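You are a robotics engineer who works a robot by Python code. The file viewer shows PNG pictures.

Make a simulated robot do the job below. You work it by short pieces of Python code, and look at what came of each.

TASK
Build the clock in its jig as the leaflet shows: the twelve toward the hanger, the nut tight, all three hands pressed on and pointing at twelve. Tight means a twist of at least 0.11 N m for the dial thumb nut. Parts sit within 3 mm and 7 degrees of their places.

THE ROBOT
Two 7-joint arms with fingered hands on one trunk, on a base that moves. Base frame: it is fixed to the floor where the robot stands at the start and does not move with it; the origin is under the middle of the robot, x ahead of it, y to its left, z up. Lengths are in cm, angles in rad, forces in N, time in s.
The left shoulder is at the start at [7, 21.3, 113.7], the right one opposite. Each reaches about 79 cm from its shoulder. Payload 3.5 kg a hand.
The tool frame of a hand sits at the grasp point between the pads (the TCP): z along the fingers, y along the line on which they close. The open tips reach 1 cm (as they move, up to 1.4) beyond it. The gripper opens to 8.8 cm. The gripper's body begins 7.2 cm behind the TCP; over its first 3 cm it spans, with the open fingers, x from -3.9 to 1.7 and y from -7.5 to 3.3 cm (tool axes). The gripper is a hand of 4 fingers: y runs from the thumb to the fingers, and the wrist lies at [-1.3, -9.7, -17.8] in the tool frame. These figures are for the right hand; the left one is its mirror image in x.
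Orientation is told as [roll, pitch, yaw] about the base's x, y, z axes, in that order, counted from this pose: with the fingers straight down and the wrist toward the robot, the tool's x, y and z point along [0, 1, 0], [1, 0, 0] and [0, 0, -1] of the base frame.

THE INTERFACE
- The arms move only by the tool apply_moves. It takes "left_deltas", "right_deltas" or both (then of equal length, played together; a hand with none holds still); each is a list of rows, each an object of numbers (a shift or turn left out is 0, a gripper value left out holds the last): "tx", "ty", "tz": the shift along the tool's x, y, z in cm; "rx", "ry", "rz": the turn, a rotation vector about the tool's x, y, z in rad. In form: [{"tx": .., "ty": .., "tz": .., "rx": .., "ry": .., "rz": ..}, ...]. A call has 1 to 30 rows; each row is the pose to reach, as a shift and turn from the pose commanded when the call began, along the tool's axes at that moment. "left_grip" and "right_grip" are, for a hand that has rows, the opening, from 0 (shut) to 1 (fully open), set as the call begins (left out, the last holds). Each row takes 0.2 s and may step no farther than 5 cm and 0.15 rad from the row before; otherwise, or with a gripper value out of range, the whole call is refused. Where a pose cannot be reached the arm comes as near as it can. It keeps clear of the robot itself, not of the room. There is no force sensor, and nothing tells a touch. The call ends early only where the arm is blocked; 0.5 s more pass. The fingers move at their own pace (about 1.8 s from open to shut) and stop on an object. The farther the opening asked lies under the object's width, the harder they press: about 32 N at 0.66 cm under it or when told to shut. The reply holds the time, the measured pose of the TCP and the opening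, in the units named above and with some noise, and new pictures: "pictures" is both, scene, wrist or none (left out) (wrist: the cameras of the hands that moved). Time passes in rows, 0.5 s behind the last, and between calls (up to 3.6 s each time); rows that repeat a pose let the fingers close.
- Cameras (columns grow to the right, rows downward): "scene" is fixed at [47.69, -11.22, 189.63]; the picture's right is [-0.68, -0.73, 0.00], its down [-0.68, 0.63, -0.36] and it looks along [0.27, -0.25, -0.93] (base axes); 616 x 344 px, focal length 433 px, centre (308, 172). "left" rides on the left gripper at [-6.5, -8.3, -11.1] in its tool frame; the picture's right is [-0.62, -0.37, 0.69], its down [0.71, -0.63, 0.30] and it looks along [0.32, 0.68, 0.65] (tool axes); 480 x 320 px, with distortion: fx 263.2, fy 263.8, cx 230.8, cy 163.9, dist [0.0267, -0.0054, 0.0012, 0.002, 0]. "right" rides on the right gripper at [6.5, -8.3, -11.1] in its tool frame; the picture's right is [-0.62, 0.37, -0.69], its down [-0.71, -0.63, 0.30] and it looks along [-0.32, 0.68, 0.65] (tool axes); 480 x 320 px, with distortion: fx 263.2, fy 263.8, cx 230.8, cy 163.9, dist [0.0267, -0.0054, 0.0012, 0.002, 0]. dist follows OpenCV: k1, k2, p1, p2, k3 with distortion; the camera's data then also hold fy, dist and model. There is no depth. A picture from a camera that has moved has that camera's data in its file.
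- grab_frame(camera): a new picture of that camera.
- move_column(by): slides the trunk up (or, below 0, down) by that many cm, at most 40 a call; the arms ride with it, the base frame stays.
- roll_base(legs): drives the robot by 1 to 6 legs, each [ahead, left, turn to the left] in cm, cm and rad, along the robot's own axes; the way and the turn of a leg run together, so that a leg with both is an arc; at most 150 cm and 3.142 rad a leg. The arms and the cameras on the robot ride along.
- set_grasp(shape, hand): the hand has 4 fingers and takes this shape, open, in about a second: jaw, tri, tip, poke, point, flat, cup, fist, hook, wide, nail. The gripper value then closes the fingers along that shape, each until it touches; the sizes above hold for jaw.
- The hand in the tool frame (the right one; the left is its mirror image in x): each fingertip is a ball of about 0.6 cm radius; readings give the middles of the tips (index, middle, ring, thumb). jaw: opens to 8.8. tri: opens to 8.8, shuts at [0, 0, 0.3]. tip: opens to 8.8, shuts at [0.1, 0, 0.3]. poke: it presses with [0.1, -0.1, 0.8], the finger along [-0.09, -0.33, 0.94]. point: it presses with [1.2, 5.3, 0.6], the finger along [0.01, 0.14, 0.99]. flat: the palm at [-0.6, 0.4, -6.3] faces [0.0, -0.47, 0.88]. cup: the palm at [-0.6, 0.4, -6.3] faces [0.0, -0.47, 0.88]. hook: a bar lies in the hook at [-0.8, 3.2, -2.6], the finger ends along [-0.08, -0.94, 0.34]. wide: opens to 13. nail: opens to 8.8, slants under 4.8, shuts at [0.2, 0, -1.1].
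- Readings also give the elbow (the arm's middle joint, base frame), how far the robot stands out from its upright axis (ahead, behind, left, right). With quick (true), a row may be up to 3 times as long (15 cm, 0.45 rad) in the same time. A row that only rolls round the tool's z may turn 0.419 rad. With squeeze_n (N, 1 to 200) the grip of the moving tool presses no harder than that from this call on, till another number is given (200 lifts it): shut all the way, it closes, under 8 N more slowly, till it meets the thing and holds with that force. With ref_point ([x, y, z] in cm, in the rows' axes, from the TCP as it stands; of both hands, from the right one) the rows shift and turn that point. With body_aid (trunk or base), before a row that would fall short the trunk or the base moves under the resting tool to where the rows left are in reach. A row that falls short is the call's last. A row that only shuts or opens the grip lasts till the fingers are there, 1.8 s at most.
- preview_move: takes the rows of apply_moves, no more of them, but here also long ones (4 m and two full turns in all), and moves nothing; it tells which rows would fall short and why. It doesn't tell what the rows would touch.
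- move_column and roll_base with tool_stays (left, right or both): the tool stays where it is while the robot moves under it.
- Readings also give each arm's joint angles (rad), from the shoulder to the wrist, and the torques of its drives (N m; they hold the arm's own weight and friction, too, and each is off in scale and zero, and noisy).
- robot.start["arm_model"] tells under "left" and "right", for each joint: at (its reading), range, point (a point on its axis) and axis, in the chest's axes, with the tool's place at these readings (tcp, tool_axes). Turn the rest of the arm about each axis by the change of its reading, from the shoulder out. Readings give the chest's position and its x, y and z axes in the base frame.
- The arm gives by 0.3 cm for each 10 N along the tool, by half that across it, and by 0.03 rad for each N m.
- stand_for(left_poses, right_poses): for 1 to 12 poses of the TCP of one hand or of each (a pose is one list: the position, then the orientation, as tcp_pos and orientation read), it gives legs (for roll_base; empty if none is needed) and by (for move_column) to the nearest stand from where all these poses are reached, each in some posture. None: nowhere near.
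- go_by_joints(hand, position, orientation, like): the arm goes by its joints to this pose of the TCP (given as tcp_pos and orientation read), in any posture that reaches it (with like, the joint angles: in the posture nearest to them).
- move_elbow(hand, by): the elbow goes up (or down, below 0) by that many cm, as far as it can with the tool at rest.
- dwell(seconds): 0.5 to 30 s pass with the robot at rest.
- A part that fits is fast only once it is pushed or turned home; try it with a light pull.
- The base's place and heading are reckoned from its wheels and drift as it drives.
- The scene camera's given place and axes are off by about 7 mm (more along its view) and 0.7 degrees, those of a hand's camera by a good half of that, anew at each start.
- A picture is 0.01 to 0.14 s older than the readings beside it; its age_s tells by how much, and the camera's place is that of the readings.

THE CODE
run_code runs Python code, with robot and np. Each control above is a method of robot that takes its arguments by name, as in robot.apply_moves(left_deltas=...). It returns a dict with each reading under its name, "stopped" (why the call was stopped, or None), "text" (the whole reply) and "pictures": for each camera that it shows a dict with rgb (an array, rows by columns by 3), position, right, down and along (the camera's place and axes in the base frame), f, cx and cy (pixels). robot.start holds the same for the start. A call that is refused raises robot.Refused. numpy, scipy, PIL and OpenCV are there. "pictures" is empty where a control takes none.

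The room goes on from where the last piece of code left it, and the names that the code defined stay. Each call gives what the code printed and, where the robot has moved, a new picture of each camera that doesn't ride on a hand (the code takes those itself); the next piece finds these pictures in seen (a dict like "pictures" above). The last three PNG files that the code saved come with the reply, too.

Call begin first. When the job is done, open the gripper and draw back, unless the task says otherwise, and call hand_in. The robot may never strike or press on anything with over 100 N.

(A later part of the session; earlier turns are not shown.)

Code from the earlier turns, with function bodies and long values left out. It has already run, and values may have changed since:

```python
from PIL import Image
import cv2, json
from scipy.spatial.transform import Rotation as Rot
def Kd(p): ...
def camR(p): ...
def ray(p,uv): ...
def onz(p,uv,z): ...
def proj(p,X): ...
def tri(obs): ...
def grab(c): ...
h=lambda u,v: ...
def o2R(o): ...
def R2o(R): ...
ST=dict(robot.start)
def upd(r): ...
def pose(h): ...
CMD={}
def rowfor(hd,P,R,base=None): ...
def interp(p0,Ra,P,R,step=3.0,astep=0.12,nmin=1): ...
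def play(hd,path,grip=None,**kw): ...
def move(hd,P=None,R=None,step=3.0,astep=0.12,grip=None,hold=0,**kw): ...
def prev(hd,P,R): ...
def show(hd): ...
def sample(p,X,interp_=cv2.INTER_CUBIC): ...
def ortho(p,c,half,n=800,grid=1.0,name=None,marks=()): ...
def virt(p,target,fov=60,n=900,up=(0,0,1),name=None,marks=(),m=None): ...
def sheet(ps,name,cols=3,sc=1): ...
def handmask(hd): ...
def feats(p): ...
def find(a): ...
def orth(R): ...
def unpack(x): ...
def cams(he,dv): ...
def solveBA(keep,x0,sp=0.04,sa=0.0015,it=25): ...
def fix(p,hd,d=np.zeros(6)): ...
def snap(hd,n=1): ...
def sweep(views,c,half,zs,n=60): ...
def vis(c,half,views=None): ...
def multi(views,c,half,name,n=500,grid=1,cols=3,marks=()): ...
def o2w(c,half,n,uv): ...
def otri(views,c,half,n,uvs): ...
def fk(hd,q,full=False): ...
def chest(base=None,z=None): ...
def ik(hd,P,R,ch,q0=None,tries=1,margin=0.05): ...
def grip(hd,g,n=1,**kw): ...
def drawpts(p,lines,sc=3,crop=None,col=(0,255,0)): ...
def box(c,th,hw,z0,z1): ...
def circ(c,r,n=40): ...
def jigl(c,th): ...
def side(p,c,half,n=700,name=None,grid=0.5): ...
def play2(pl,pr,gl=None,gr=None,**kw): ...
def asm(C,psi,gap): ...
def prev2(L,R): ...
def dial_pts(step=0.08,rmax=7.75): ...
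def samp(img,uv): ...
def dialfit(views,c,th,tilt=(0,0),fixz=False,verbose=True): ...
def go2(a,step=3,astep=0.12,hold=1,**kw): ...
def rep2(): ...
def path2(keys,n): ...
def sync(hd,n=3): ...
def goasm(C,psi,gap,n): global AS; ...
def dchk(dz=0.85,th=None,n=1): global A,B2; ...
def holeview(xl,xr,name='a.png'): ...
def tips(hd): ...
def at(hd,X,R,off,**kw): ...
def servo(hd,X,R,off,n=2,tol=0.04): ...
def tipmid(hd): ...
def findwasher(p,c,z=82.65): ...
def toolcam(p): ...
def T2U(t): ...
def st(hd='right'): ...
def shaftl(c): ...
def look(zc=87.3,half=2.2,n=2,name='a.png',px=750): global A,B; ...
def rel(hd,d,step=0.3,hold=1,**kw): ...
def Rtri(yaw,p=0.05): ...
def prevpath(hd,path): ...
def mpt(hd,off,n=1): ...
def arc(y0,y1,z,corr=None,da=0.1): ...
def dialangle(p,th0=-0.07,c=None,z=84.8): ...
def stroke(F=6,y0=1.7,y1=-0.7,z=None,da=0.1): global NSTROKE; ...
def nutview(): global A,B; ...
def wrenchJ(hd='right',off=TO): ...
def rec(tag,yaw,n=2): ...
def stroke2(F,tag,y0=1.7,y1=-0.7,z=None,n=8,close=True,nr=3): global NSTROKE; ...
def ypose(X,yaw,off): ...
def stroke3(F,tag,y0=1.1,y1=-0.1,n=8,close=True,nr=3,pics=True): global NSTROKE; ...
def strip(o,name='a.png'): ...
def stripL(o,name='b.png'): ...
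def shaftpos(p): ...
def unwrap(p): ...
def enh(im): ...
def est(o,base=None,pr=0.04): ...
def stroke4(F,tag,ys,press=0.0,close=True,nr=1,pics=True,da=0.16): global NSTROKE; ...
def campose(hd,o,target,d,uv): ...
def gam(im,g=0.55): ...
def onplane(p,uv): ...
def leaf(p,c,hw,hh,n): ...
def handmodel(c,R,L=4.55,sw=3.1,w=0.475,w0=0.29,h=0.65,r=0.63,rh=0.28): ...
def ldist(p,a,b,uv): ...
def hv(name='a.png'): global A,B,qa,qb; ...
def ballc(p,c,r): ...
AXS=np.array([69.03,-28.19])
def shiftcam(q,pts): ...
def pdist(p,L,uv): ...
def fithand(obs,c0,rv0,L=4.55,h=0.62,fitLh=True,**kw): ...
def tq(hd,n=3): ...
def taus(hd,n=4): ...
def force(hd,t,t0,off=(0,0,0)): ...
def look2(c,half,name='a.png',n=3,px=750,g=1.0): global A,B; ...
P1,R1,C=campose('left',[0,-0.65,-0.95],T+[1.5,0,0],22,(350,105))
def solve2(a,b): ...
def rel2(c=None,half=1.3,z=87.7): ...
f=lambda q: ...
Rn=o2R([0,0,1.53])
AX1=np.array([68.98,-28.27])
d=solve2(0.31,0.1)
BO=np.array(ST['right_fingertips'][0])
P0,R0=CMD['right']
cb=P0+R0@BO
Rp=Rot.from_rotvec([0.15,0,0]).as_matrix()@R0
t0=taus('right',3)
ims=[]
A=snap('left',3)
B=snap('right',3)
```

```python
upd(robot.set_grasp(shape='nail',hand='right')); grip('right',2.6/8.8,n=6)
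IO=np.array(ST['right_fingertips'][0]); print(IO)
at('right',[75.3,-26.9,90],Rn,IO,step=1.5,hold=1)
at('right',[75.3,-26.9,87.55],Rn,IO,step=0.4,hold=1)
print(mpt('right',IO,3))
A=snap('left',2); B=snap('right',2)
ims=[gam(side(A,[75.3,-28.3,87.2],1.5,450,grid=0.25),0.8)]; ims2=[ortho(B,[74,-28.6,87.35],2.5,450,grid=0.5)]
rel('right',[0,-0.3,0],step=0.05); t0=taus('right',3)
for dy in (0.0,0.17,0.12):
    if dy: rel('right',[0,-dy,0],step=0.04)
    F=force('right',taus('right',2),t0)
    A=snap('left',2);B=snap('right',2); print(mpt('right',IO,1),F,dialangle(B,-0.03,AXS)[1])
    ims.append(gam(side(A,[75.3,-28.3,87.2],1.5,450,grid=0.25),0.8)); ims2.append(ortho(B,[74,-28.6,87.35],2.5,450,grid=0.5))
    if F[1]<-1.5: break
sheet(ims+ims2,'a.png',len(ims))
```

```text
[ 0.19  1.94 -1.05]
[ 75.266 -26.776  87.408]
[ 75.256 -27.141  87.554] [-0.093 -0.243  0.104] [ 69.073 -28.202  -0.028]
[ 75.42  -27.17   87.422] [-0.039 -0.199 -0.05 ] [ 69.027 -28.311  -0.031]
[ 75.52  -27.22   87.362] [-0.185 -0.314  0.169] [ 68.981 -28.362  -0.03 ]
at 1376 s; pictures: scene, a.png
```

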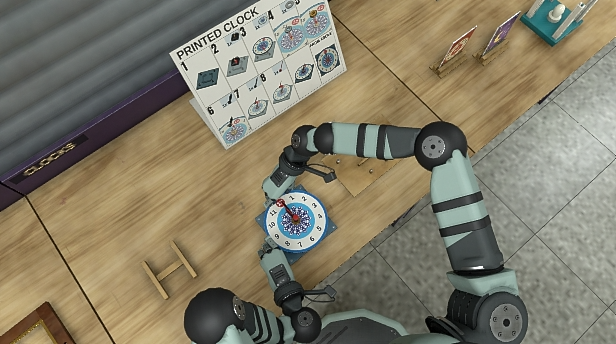

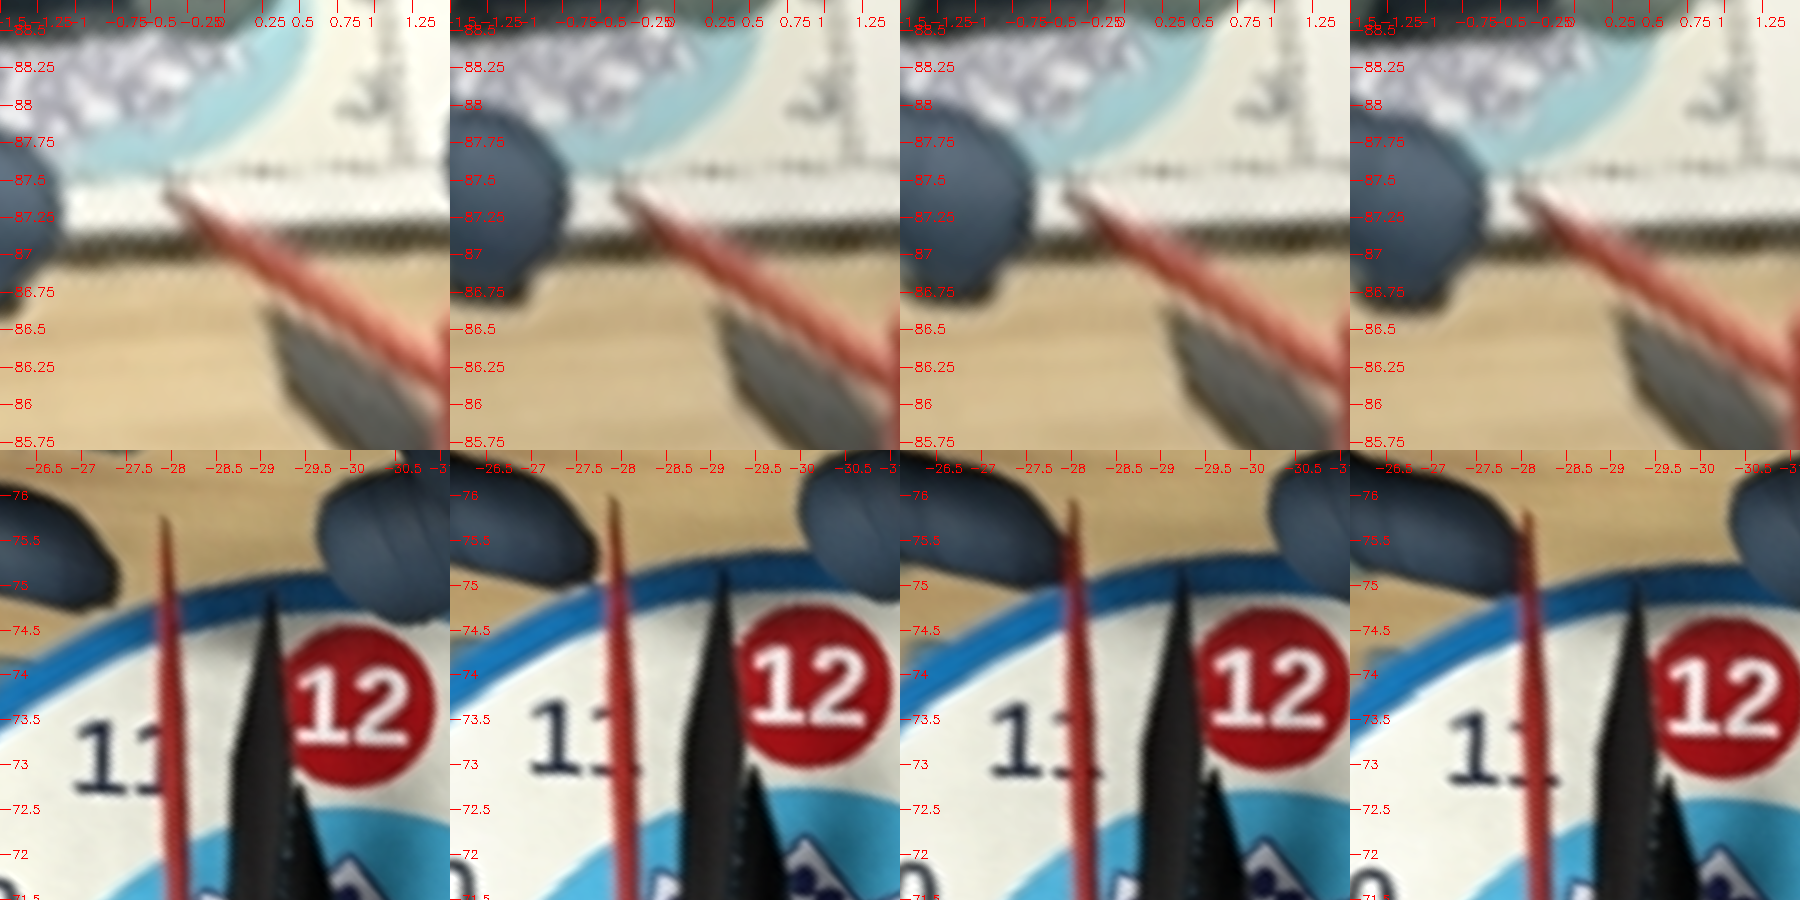

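```python
ims=[];ims2=[]
for dy in (0.25,0.12,0.12,0.1):
    rel('right',[0,-dy,0],step=0.04)
    F=force('right',taus('right',2),t0)
    A=snap('left',2);B=snap('right',2); print(mpt('right',IO,1),F,dialangle(B,-0.03,AXS)[1])
    ims.append(gam(side(A,[75.3,-28.3,87.2],1.5,450,grid=0.25),0.8)); ims2.append(ortho(B,[74,-28.6,87.35],2.5,450,grid=0.5))
    if F[1]<-1.3: break
sheet(ims+ims2,'a.png',len(ims))
```

```text
[ 75.41  -27.637  87.268] [ 0.021 -0.497 -0.131] [ 68.969 -28.222  -0.035]
[ 75.32  -27.81   87.462] [ 0.145  0.128 -0.296] [ 68.99  -28.338  -0.036]
[ 75.39  -27.81   87.482] [ 0.11   0.044 -0.277] [ 68.958 -28.384  -0.041]
[ 75.48  -27.8    87.482] [ 0.162  0.132 -0.338] [ 69.019 -28.259  -0.042]
at 1389 s; pictures: scene, a.png
```

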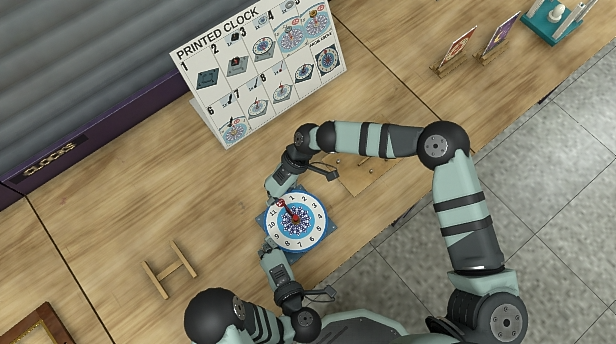

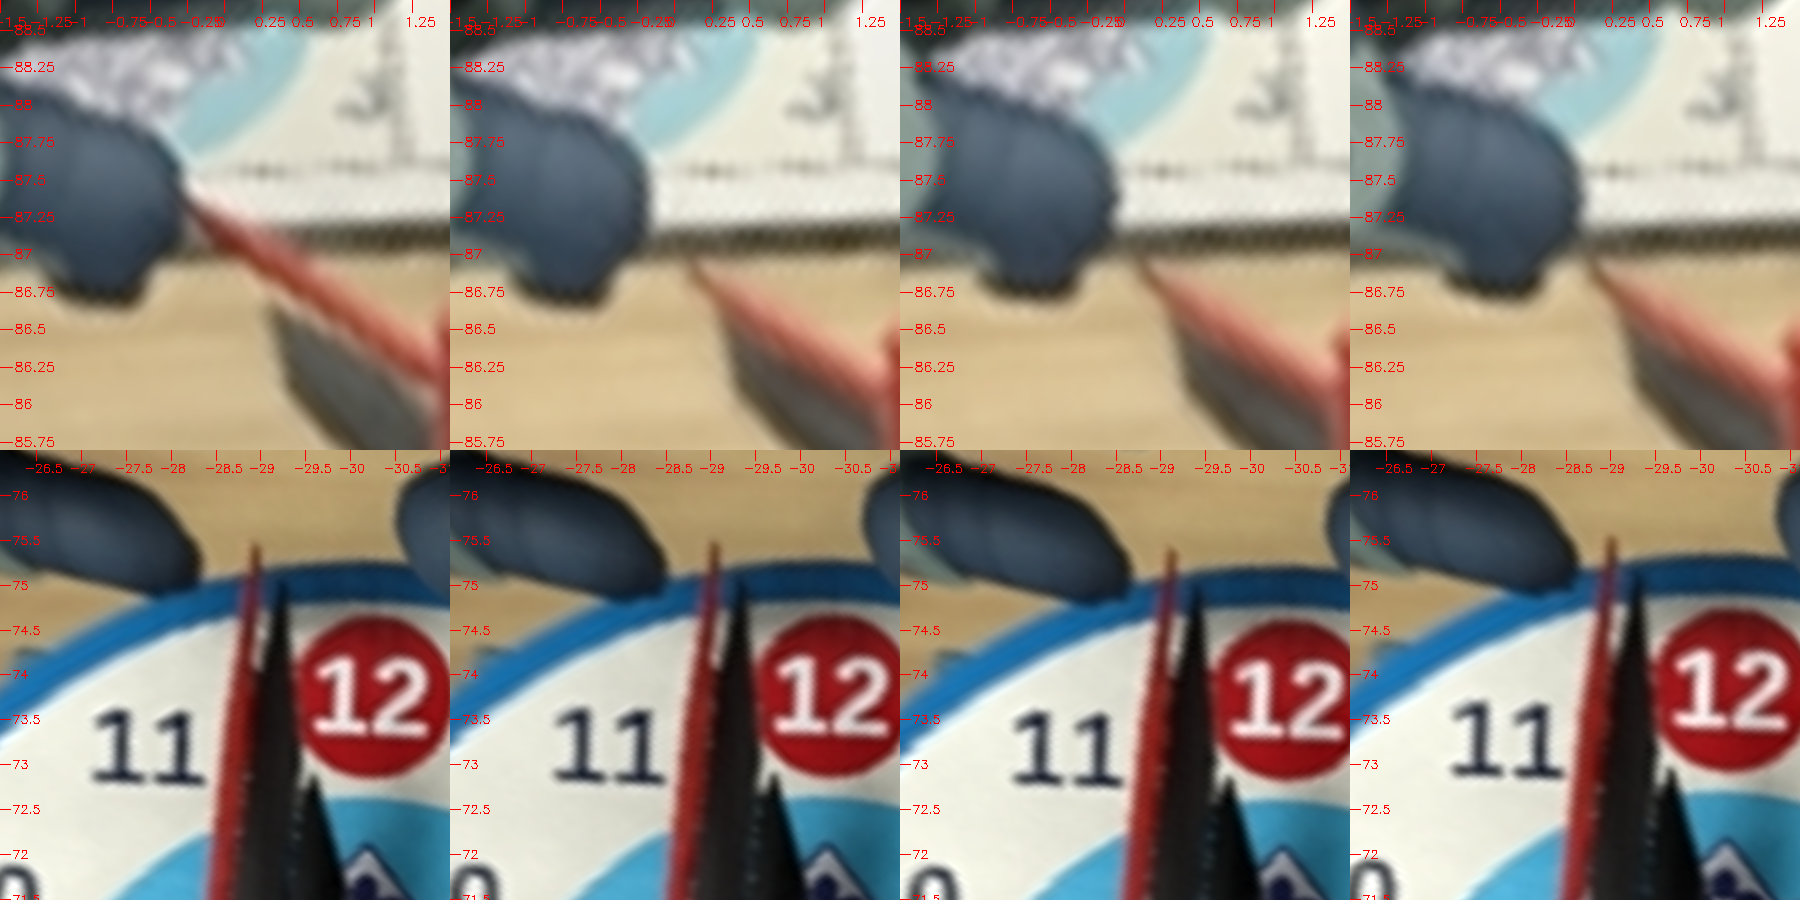

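```python
rel('right',[0,0.7,0],step=0.12,hold=0)
rel('right',[0,0,4],step=0.6,hold=0)
move('right',[76,-25.5,97],[0,0,1.53],step=2,hold=1)
A=snap('left',3); B=snap('right',3)
print(dialangle(B,-0.03,AXS))
ortho(B,[71.5,-28.3,87.35],6,900,name='a.png');
Image.fromarray(gam(side(A,np.r_[AXS,87.2],2.2,700,grid=0.25),0.7)).save('b.png')
```

```text
(np.float64(19.723474502563477), array([ 68.997, -28.236,  -0.038]))
at 1394 s; pictures: scene, a.png, b.png
```

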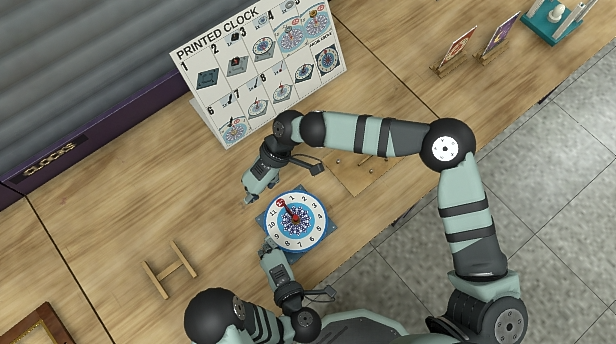

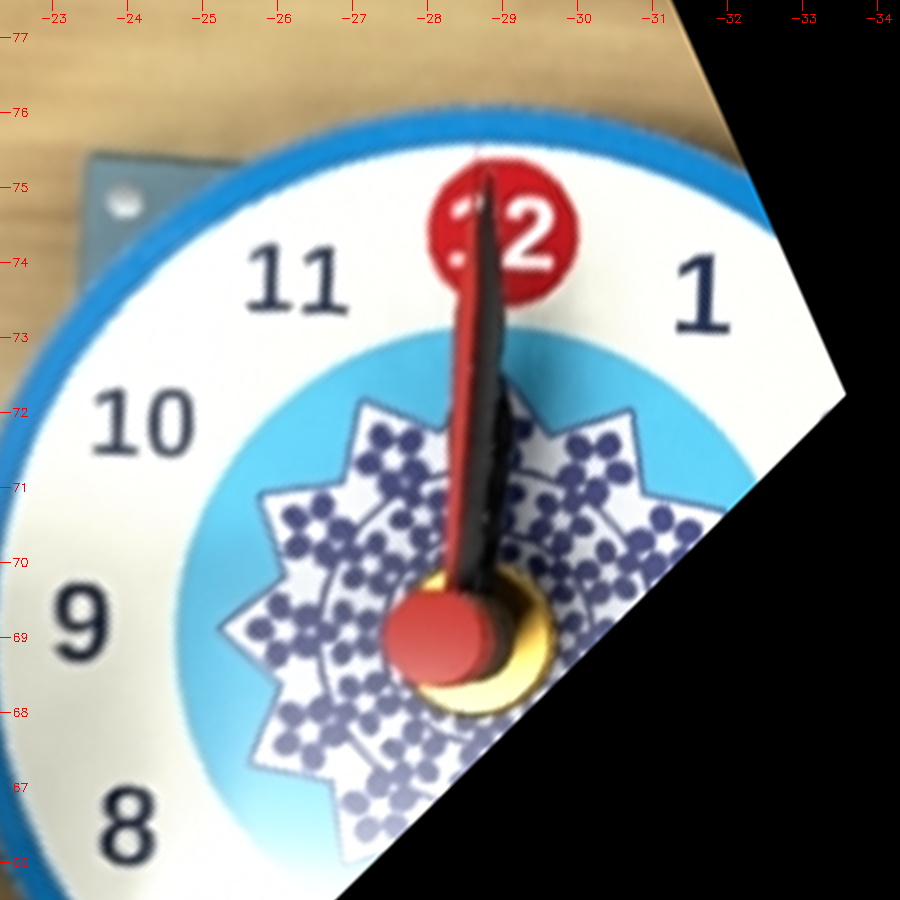

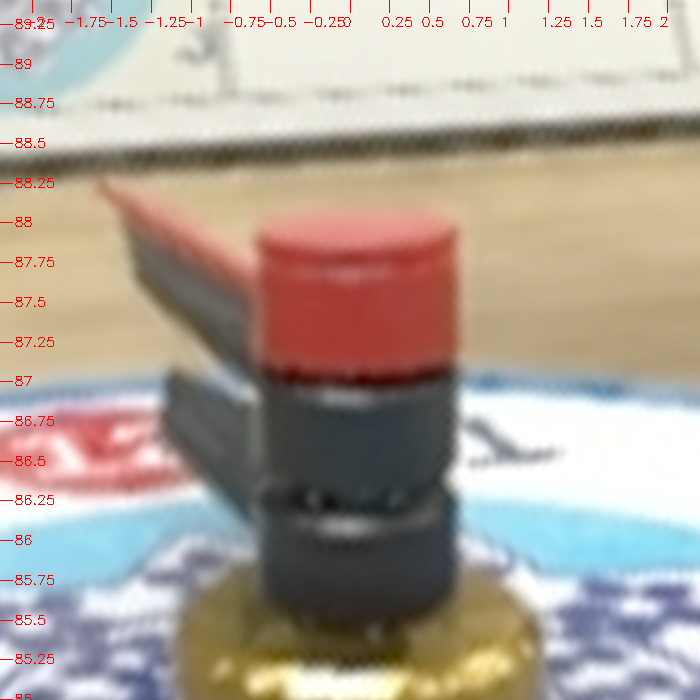

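```python
upd(robot.set_grasp(shape='poke',hand='right')); print(ST['right_fingertips'])
BO=np.array([0.2,0.3,0.3]); Rp=Rot.from_rotvec([0.36,0,0]).as_matrix()@Rn
print(prev('right',np.r_[AX1,88.6]-Rp@BO,Rp))
at('right',np.r_[AX1,92.5],Rp,BO,step=2,hold=0)
at('right',np.r_[AX1,89.25],Rp,BO,step=0.4,hold=1)
print(ST['right_fingertips'], tips('right'))
look2(np.r_[AXS,88.3],1.8,g=0.7)
```

```text
[[0.28, 0.6, 0.41], [-0.88, -0.24, -3.71], [-2.07, -0.57, -4.34], [1.02, 0.21, -3.27]]
every row is in reach
right fingertips at the last pose, as now bent (base frame): [[69.1, -27.8, 88.5], [70.0, -30.1, 92.1], [71.3, -30.7, 92.4], [68.2, -29.4, 91.8]]
[[0.22, 0.0, 0.15], [-0.75, -0.26, -3.92], [-2.13, -0.58, -4.57], [0.51, -0.3, -3.35]] [[ 69.051 -28.338  89.122]
 [ 69.989 -30.047  92.833]
 [ 71.35  -30.633  93.315]
 [ 68.731 -29.83   92.299]]
left right dir [-0.366 -0.93 ]; right right dir [ 0.864 -0.503];
at 1401 s; pictures: scene, a.png
```

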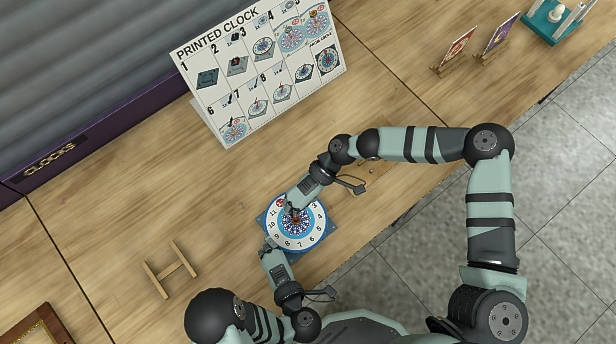

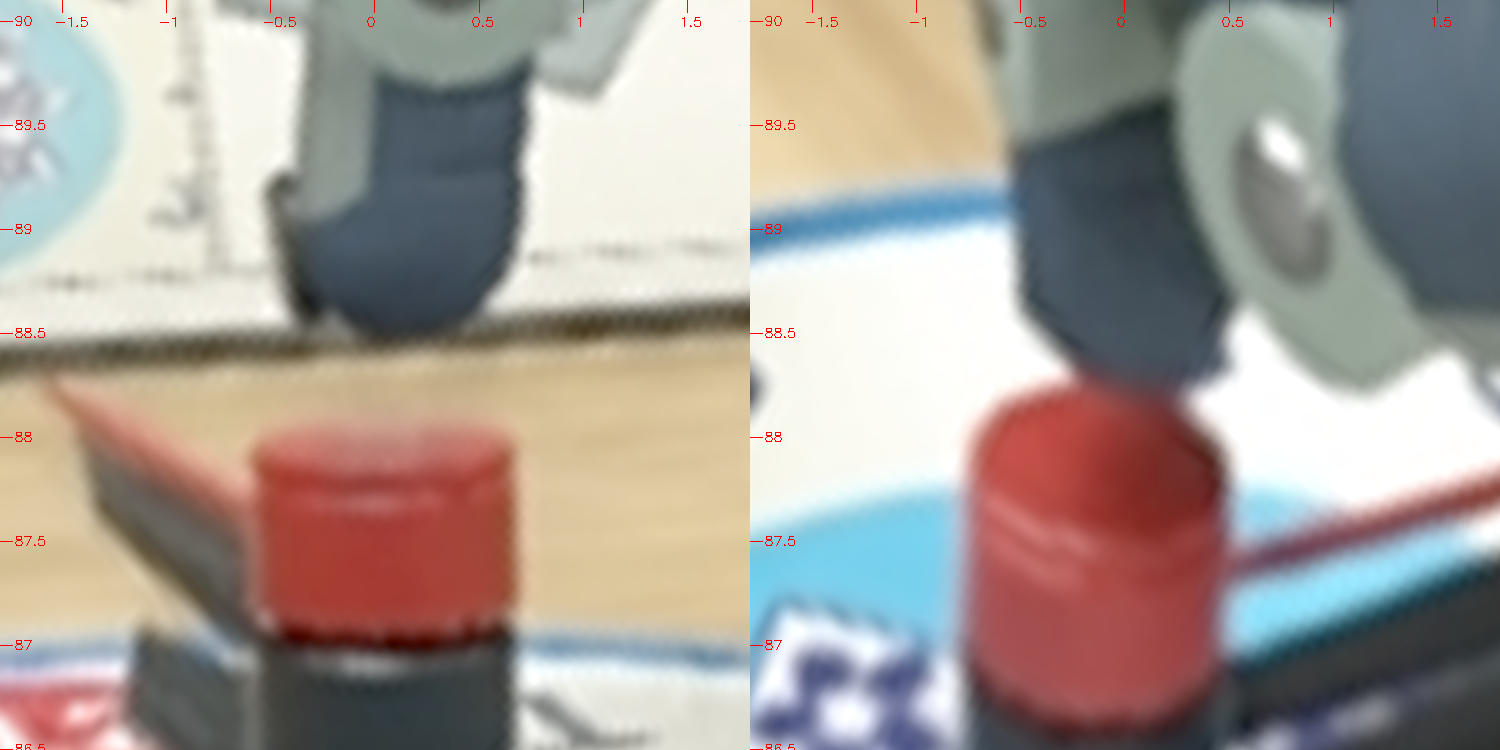

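```python
d=solve2(-0.07,-0.24); print(d)
rel('right',np.r_[d,-0.27],step=0.06)
look2(np.r_[AXS,88.1],1.8,g=0.7)
```

```text
[-0.19  0.15]
left right dir [-0.366 -0.93 ]; right right dir [ 0.855 -0.518];
at 1404 s; pictures: scene, a.png
```

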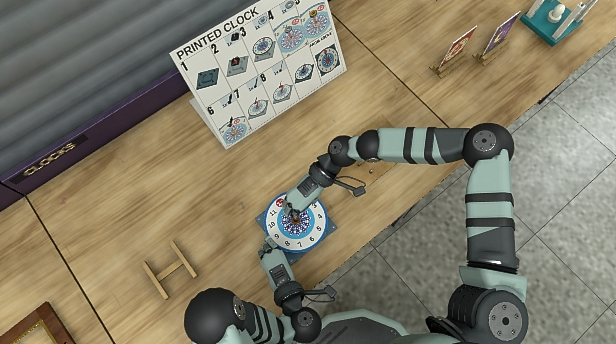

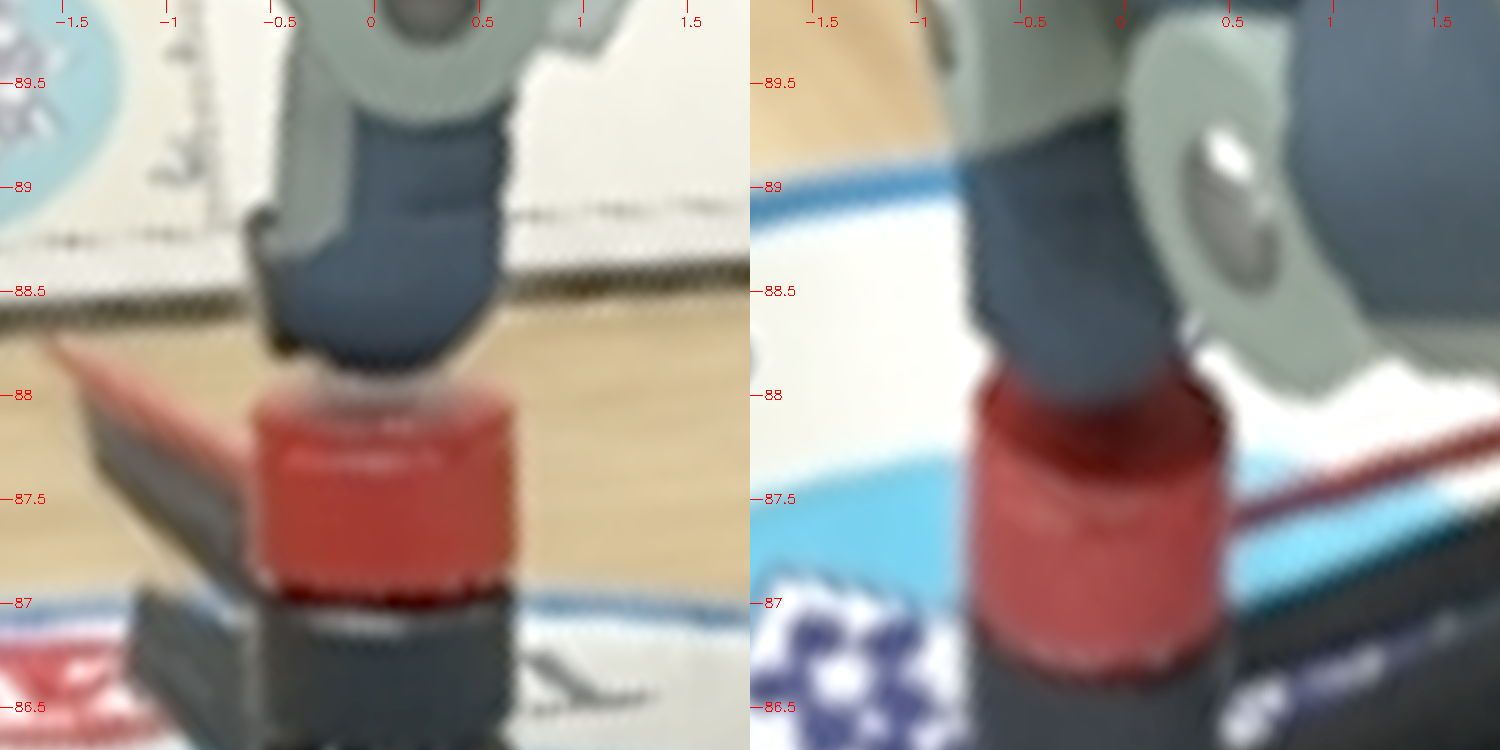

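```python
t0=taus('right',3); ims=[]
for i in range(8):
    rel('right',[0,0.0,-0.045],step=0.025)
    F=force('right',taus('right',2),t0); A=snap('left',2); print(F)
    ims.append(gam(side(A,np.r_[AXS+[0,0.5],87.7],1.5,450,grid=0.25),0.7))
    if F[2]<-0.7: break
sheet(ims,'a.png',4)
```

```text
[-0.099 -0.019  0.058]
[ 0.07   0.321 -0.101]
[-0.117 -0.118  0.268]
[ 0.068  0.305 -0.26 ]
[ 0.032  0.196 -0.198]
[ 0.39   0.83  -1.742]
at 1419 s; pictures: scene, a.png
```

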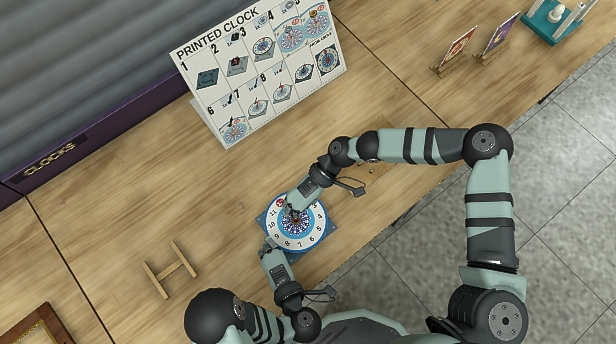

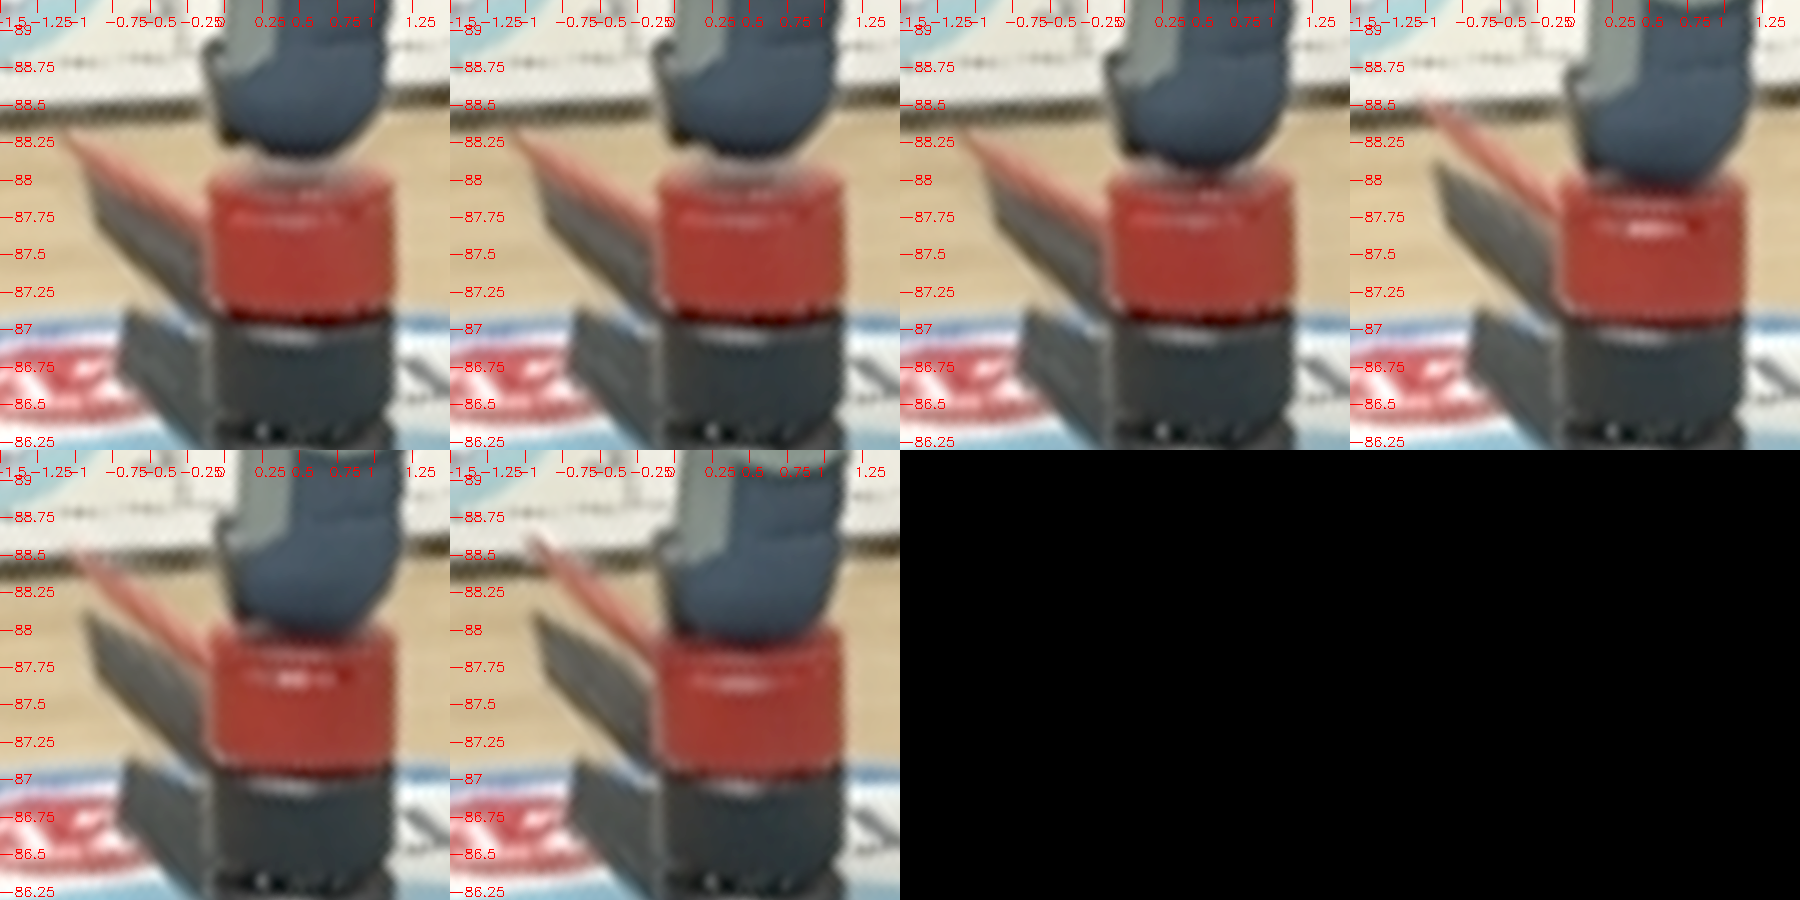

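```python
ims=[]
for i in range(8):
    rel('right',[0,0.0,-0.055],step=0.03)
    F=force('right',taus('right',2),t0); A=snap('left',2); print(F)
    ims.append(gam(side(A,np.r_[AXS+[0,0.5],87.7],1.5,450,grid=0.25),0.7))
    if F[2]<-5.0: break
sheet(ims,'a.png',4)
```

```text
[ 0.413 -0.143 -2.713]
[ 0.814 -0.025 -4.103]
[-0.036 -1.585 -4.46 ]
[ 1.291  0.719 -5.112]
at 1429 s; pictures: scene, a.png
```

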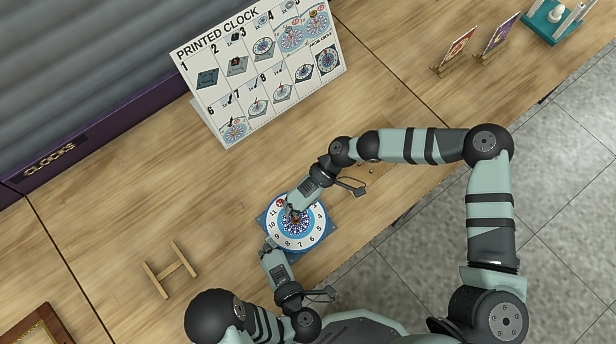

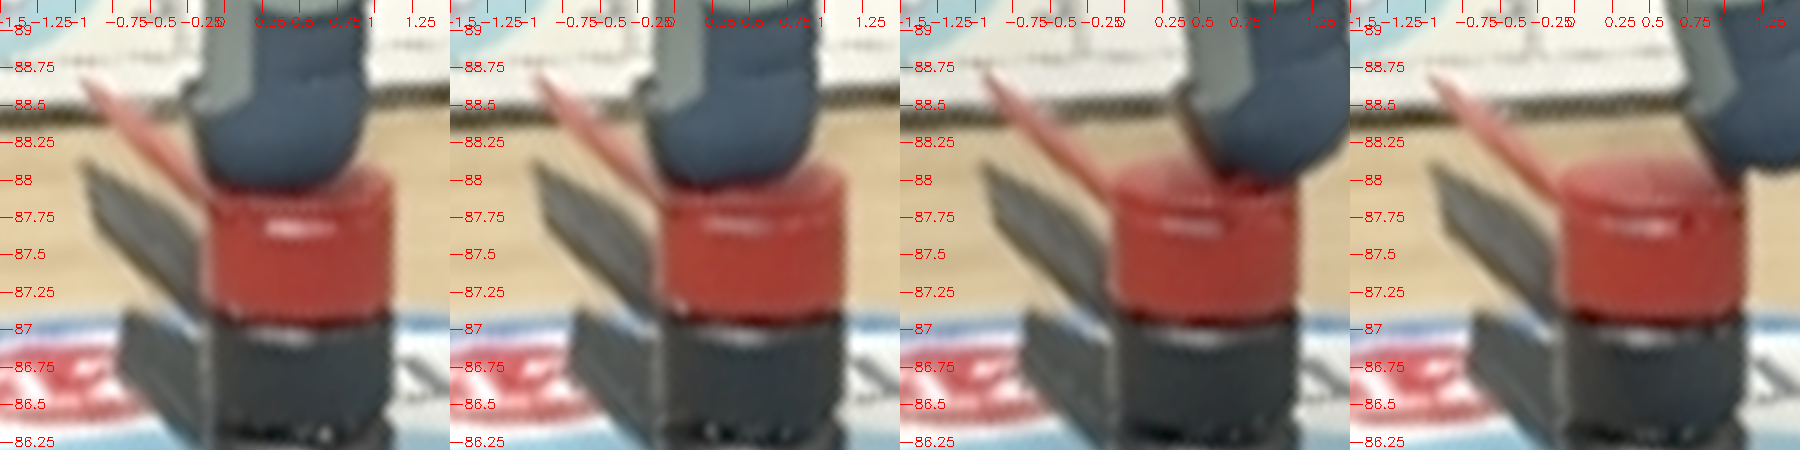

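```python
rel('right',[0,0,0.9],step=0.08,hold=0)
rel('right',[0,0,4],step=0.8,hold=0)
move('right',[76,-25.5,97],[0,0,1.53],step=2,hold=1)
A=snap('left',3); B=snap('right',3)
print(dialangle(B,-0.03,AXS))
ortho(B,[71.5,-28.3,87.35],6,900,name='a.png');
Image.fromarray(gam(side(A,np.r_[AXS,87.2],2.2,700,grid=0.25),0.7)).save('b.png')
move('left',[71,-16.5,89.5],[0,-0.65,-0.6],step=1.5)
P3,R3,C=campose('left',[0,-0.8,-1.35],[71,-28.3,85.5],22,(350,100)); print(P3,C,prev('left',P3,R3)[:60])
move('left',P1,R1,step=1.2,hold=1)
A=snap('left',3); virt(A,[70.5,-28.3,85.5],44,1400,name='c.png',m=800);
```

```text
(np.float64(20.569860458374023), array([ 68.984, -28.268,  -0.031]))
[ 77.872 -18.604  86.516] [68.77  -6.582 88.212] every row is in reach
left fingertips at the last pose, as n
at 1439 s; pictures: scene, a.png, b.png, c.png
```

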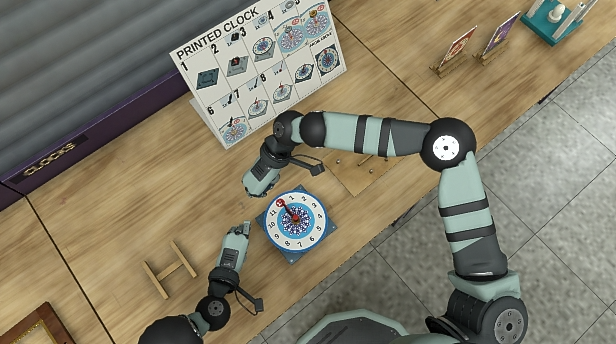

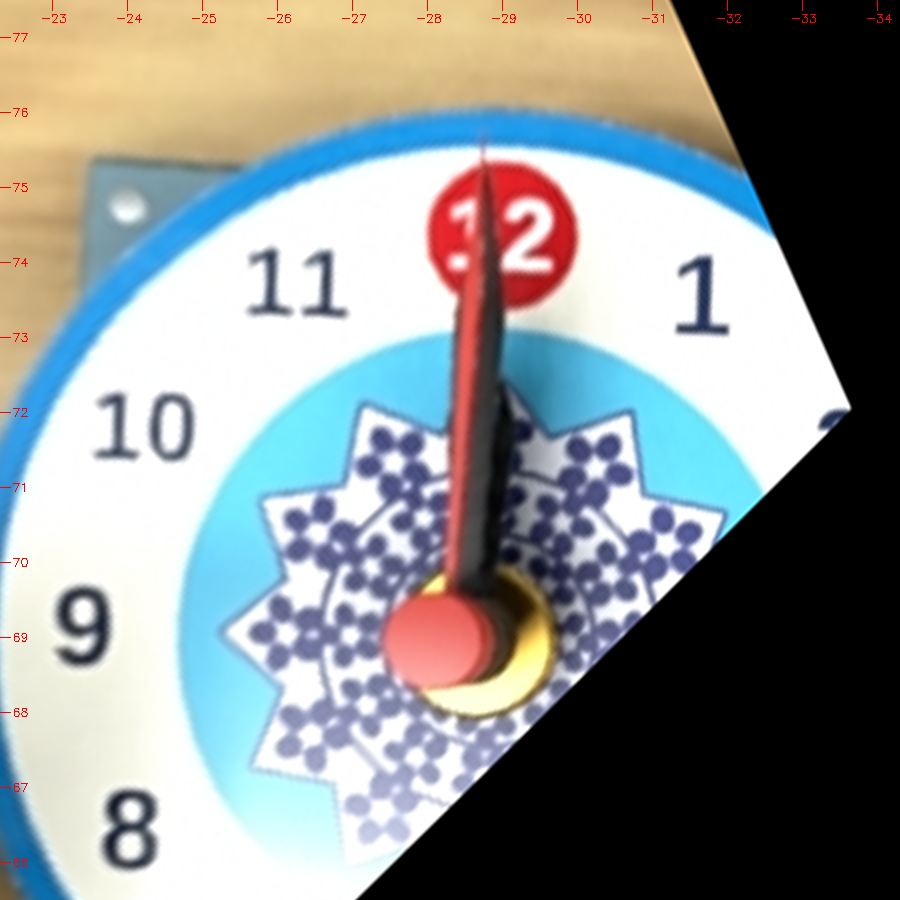

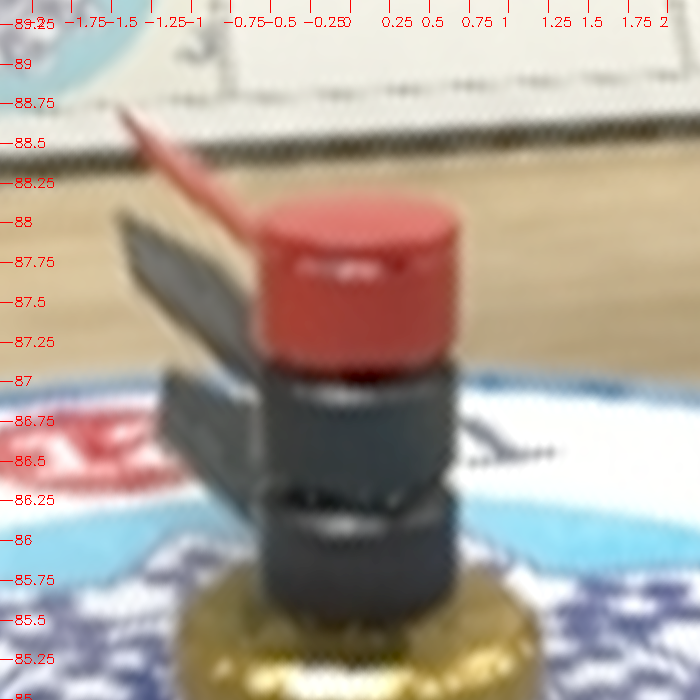

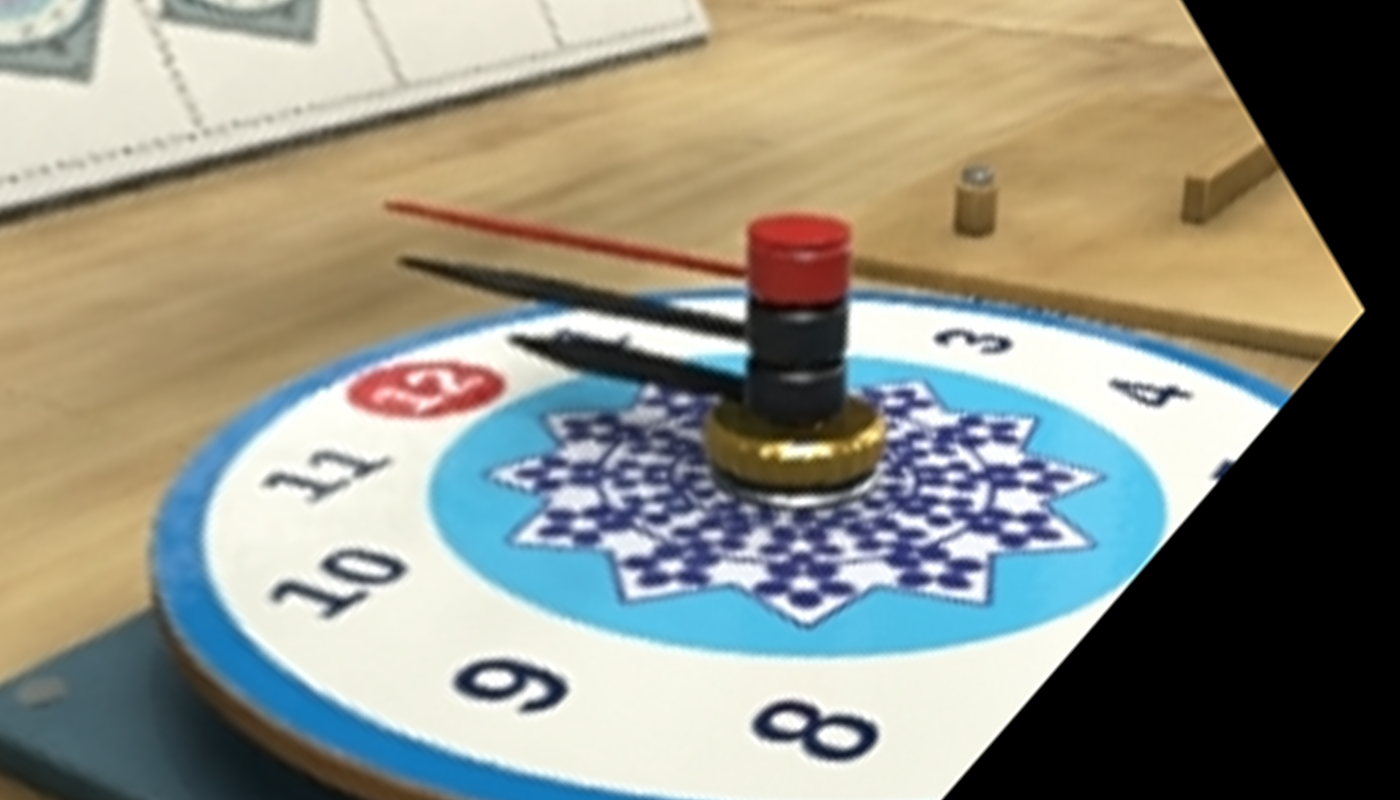

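```python
q=virt(A,[70.5,-28.3,85.5],44,1400,m=800)
P3,R3,C=campose('left',[0,-0.8,-1.35],[70.5,-28.3,85.2],24,(345,112)); print(P3,C)
move('left',P3+[0,0,2],R3,step=1.5); move('left',P3,R3,step=0.8,hold=1)
A=snap('left',4)
Image.fromarray(gam(side(A,[70.5,-28.3,85.5],8.5,1500,grid=1),0.8)[380:1150]).save('a.png')
print(dialfit([A,B],AXS,-0.03))
Image.fromarray(cv2.resize(A['rgb'],None,fx=2.5,fy=2.5,interpolation=cv2.INTER_CUBIC)).save('b.png')
```

```text
[ 76.264 -16.792  86.851] [67.162 -4.77  88.548]
Traceback (most recent call last):
  File "code189", line 6, in <module>
    print(dialfit([A,B],AXS,-0.03))
          ~~~~~~~^^^^^^^^^^^^^^^^^
  File "code34", line 26, in dialfit
    uv=proj(p,W(x)); H,Wd=img.shape[:2]; ok=(uv[:,0]>3)&(uv[:,0]<Wd-4)&(uv[:,1]>3)&(uv[:,1]<H-4)
              ~^^^
  File "code34", line 19, in W
    def W(x): return P@(Rot.from_rotvec([x[3],x[4],0])*Rot.from_euler('z',x[5])).as_matrix().T+x[:3]
                                                                          ~^^^
IndexError: index 5 is out of bounds for axis 0 with size 5
at 1442 s; pictures: scene, a.png
```

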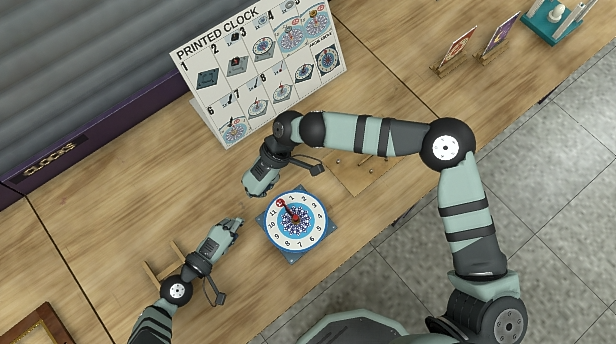

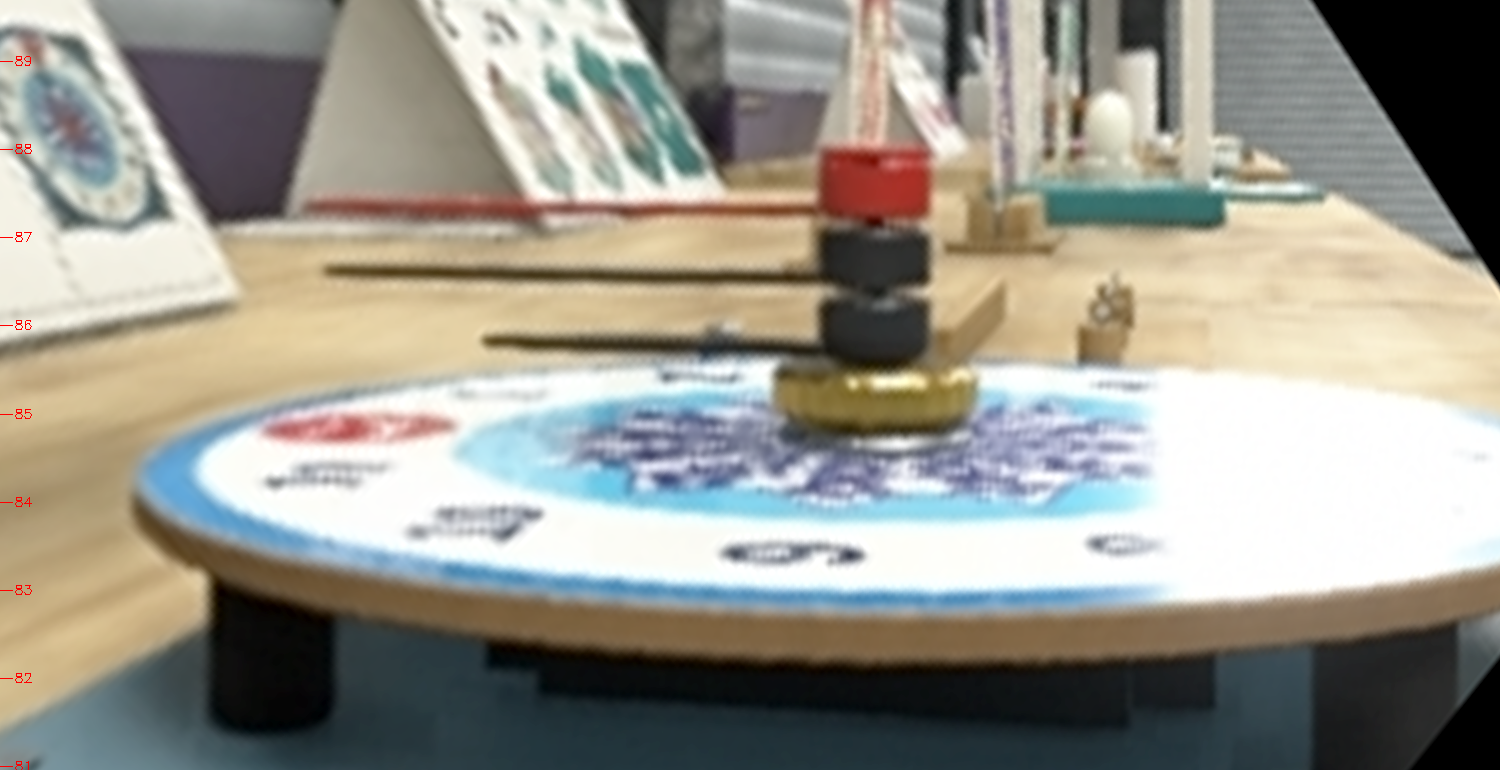

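```python
try: print(dialfit([A,B],np.r_[AXS,84.8],-0.03))
except Exception as e: print('fit',e)
rel('left',[0,2,12],step=2,hold=0)
move('left',[64,5,105],[0,-0.3,-0.6],step=3,hold=1)
rel('right',[0,0,6],step=2,hold=0)
move('right',[64,-52,106],[0,0,0.7],step=3,hold=1)
for hd in('left','right'):
    upd(robot.set_grasp(shape='jaw',hand=hd)); grip(hd,1.0,n=6)
upd(robot.dwell(seconds=5))
st('left');st('right'); print(pose('left')[0],pose('right')[0])
S=robot.grab_frame(camera='scene')['pictures']['scene']
Image.fromarray(cv2.resize(S['rgb'][100:300,200:440],None,fx=5,fy=5,interpolation=cv2.INTER_CUBIC)).save('a.png')
B=snap('right',3); Image.fromarray(cv2.resize(B['rgb'],None,fx=2.5,fy=2.5,interpolation=cv2.INTER_CUBIC)).save('b.png')
```

```text
dial [ 69.006 -28.234  84.727  -0.001  -0.001  -0.035] med res 0.82
[ 69.006 -28.234  84.727  -0.001  -0.001  -0.035]
8.7 [[-0.44, 4.74, 0.29], [0.03, -5.02, 0.09]] err [ 0.17 -0.21 -0.05] t 1461.6
8.19 [[0.5, 4.63, 0.37], [-0.01, -4.98, 0.12]] err [ 0.04  0.14 -0.1 ] t 1461.6
[ 64.17   4.79 104.95] [ 64.04 -51.86 105.9 ]
at 1463 s; pictures: scene, a.png, b.png
```

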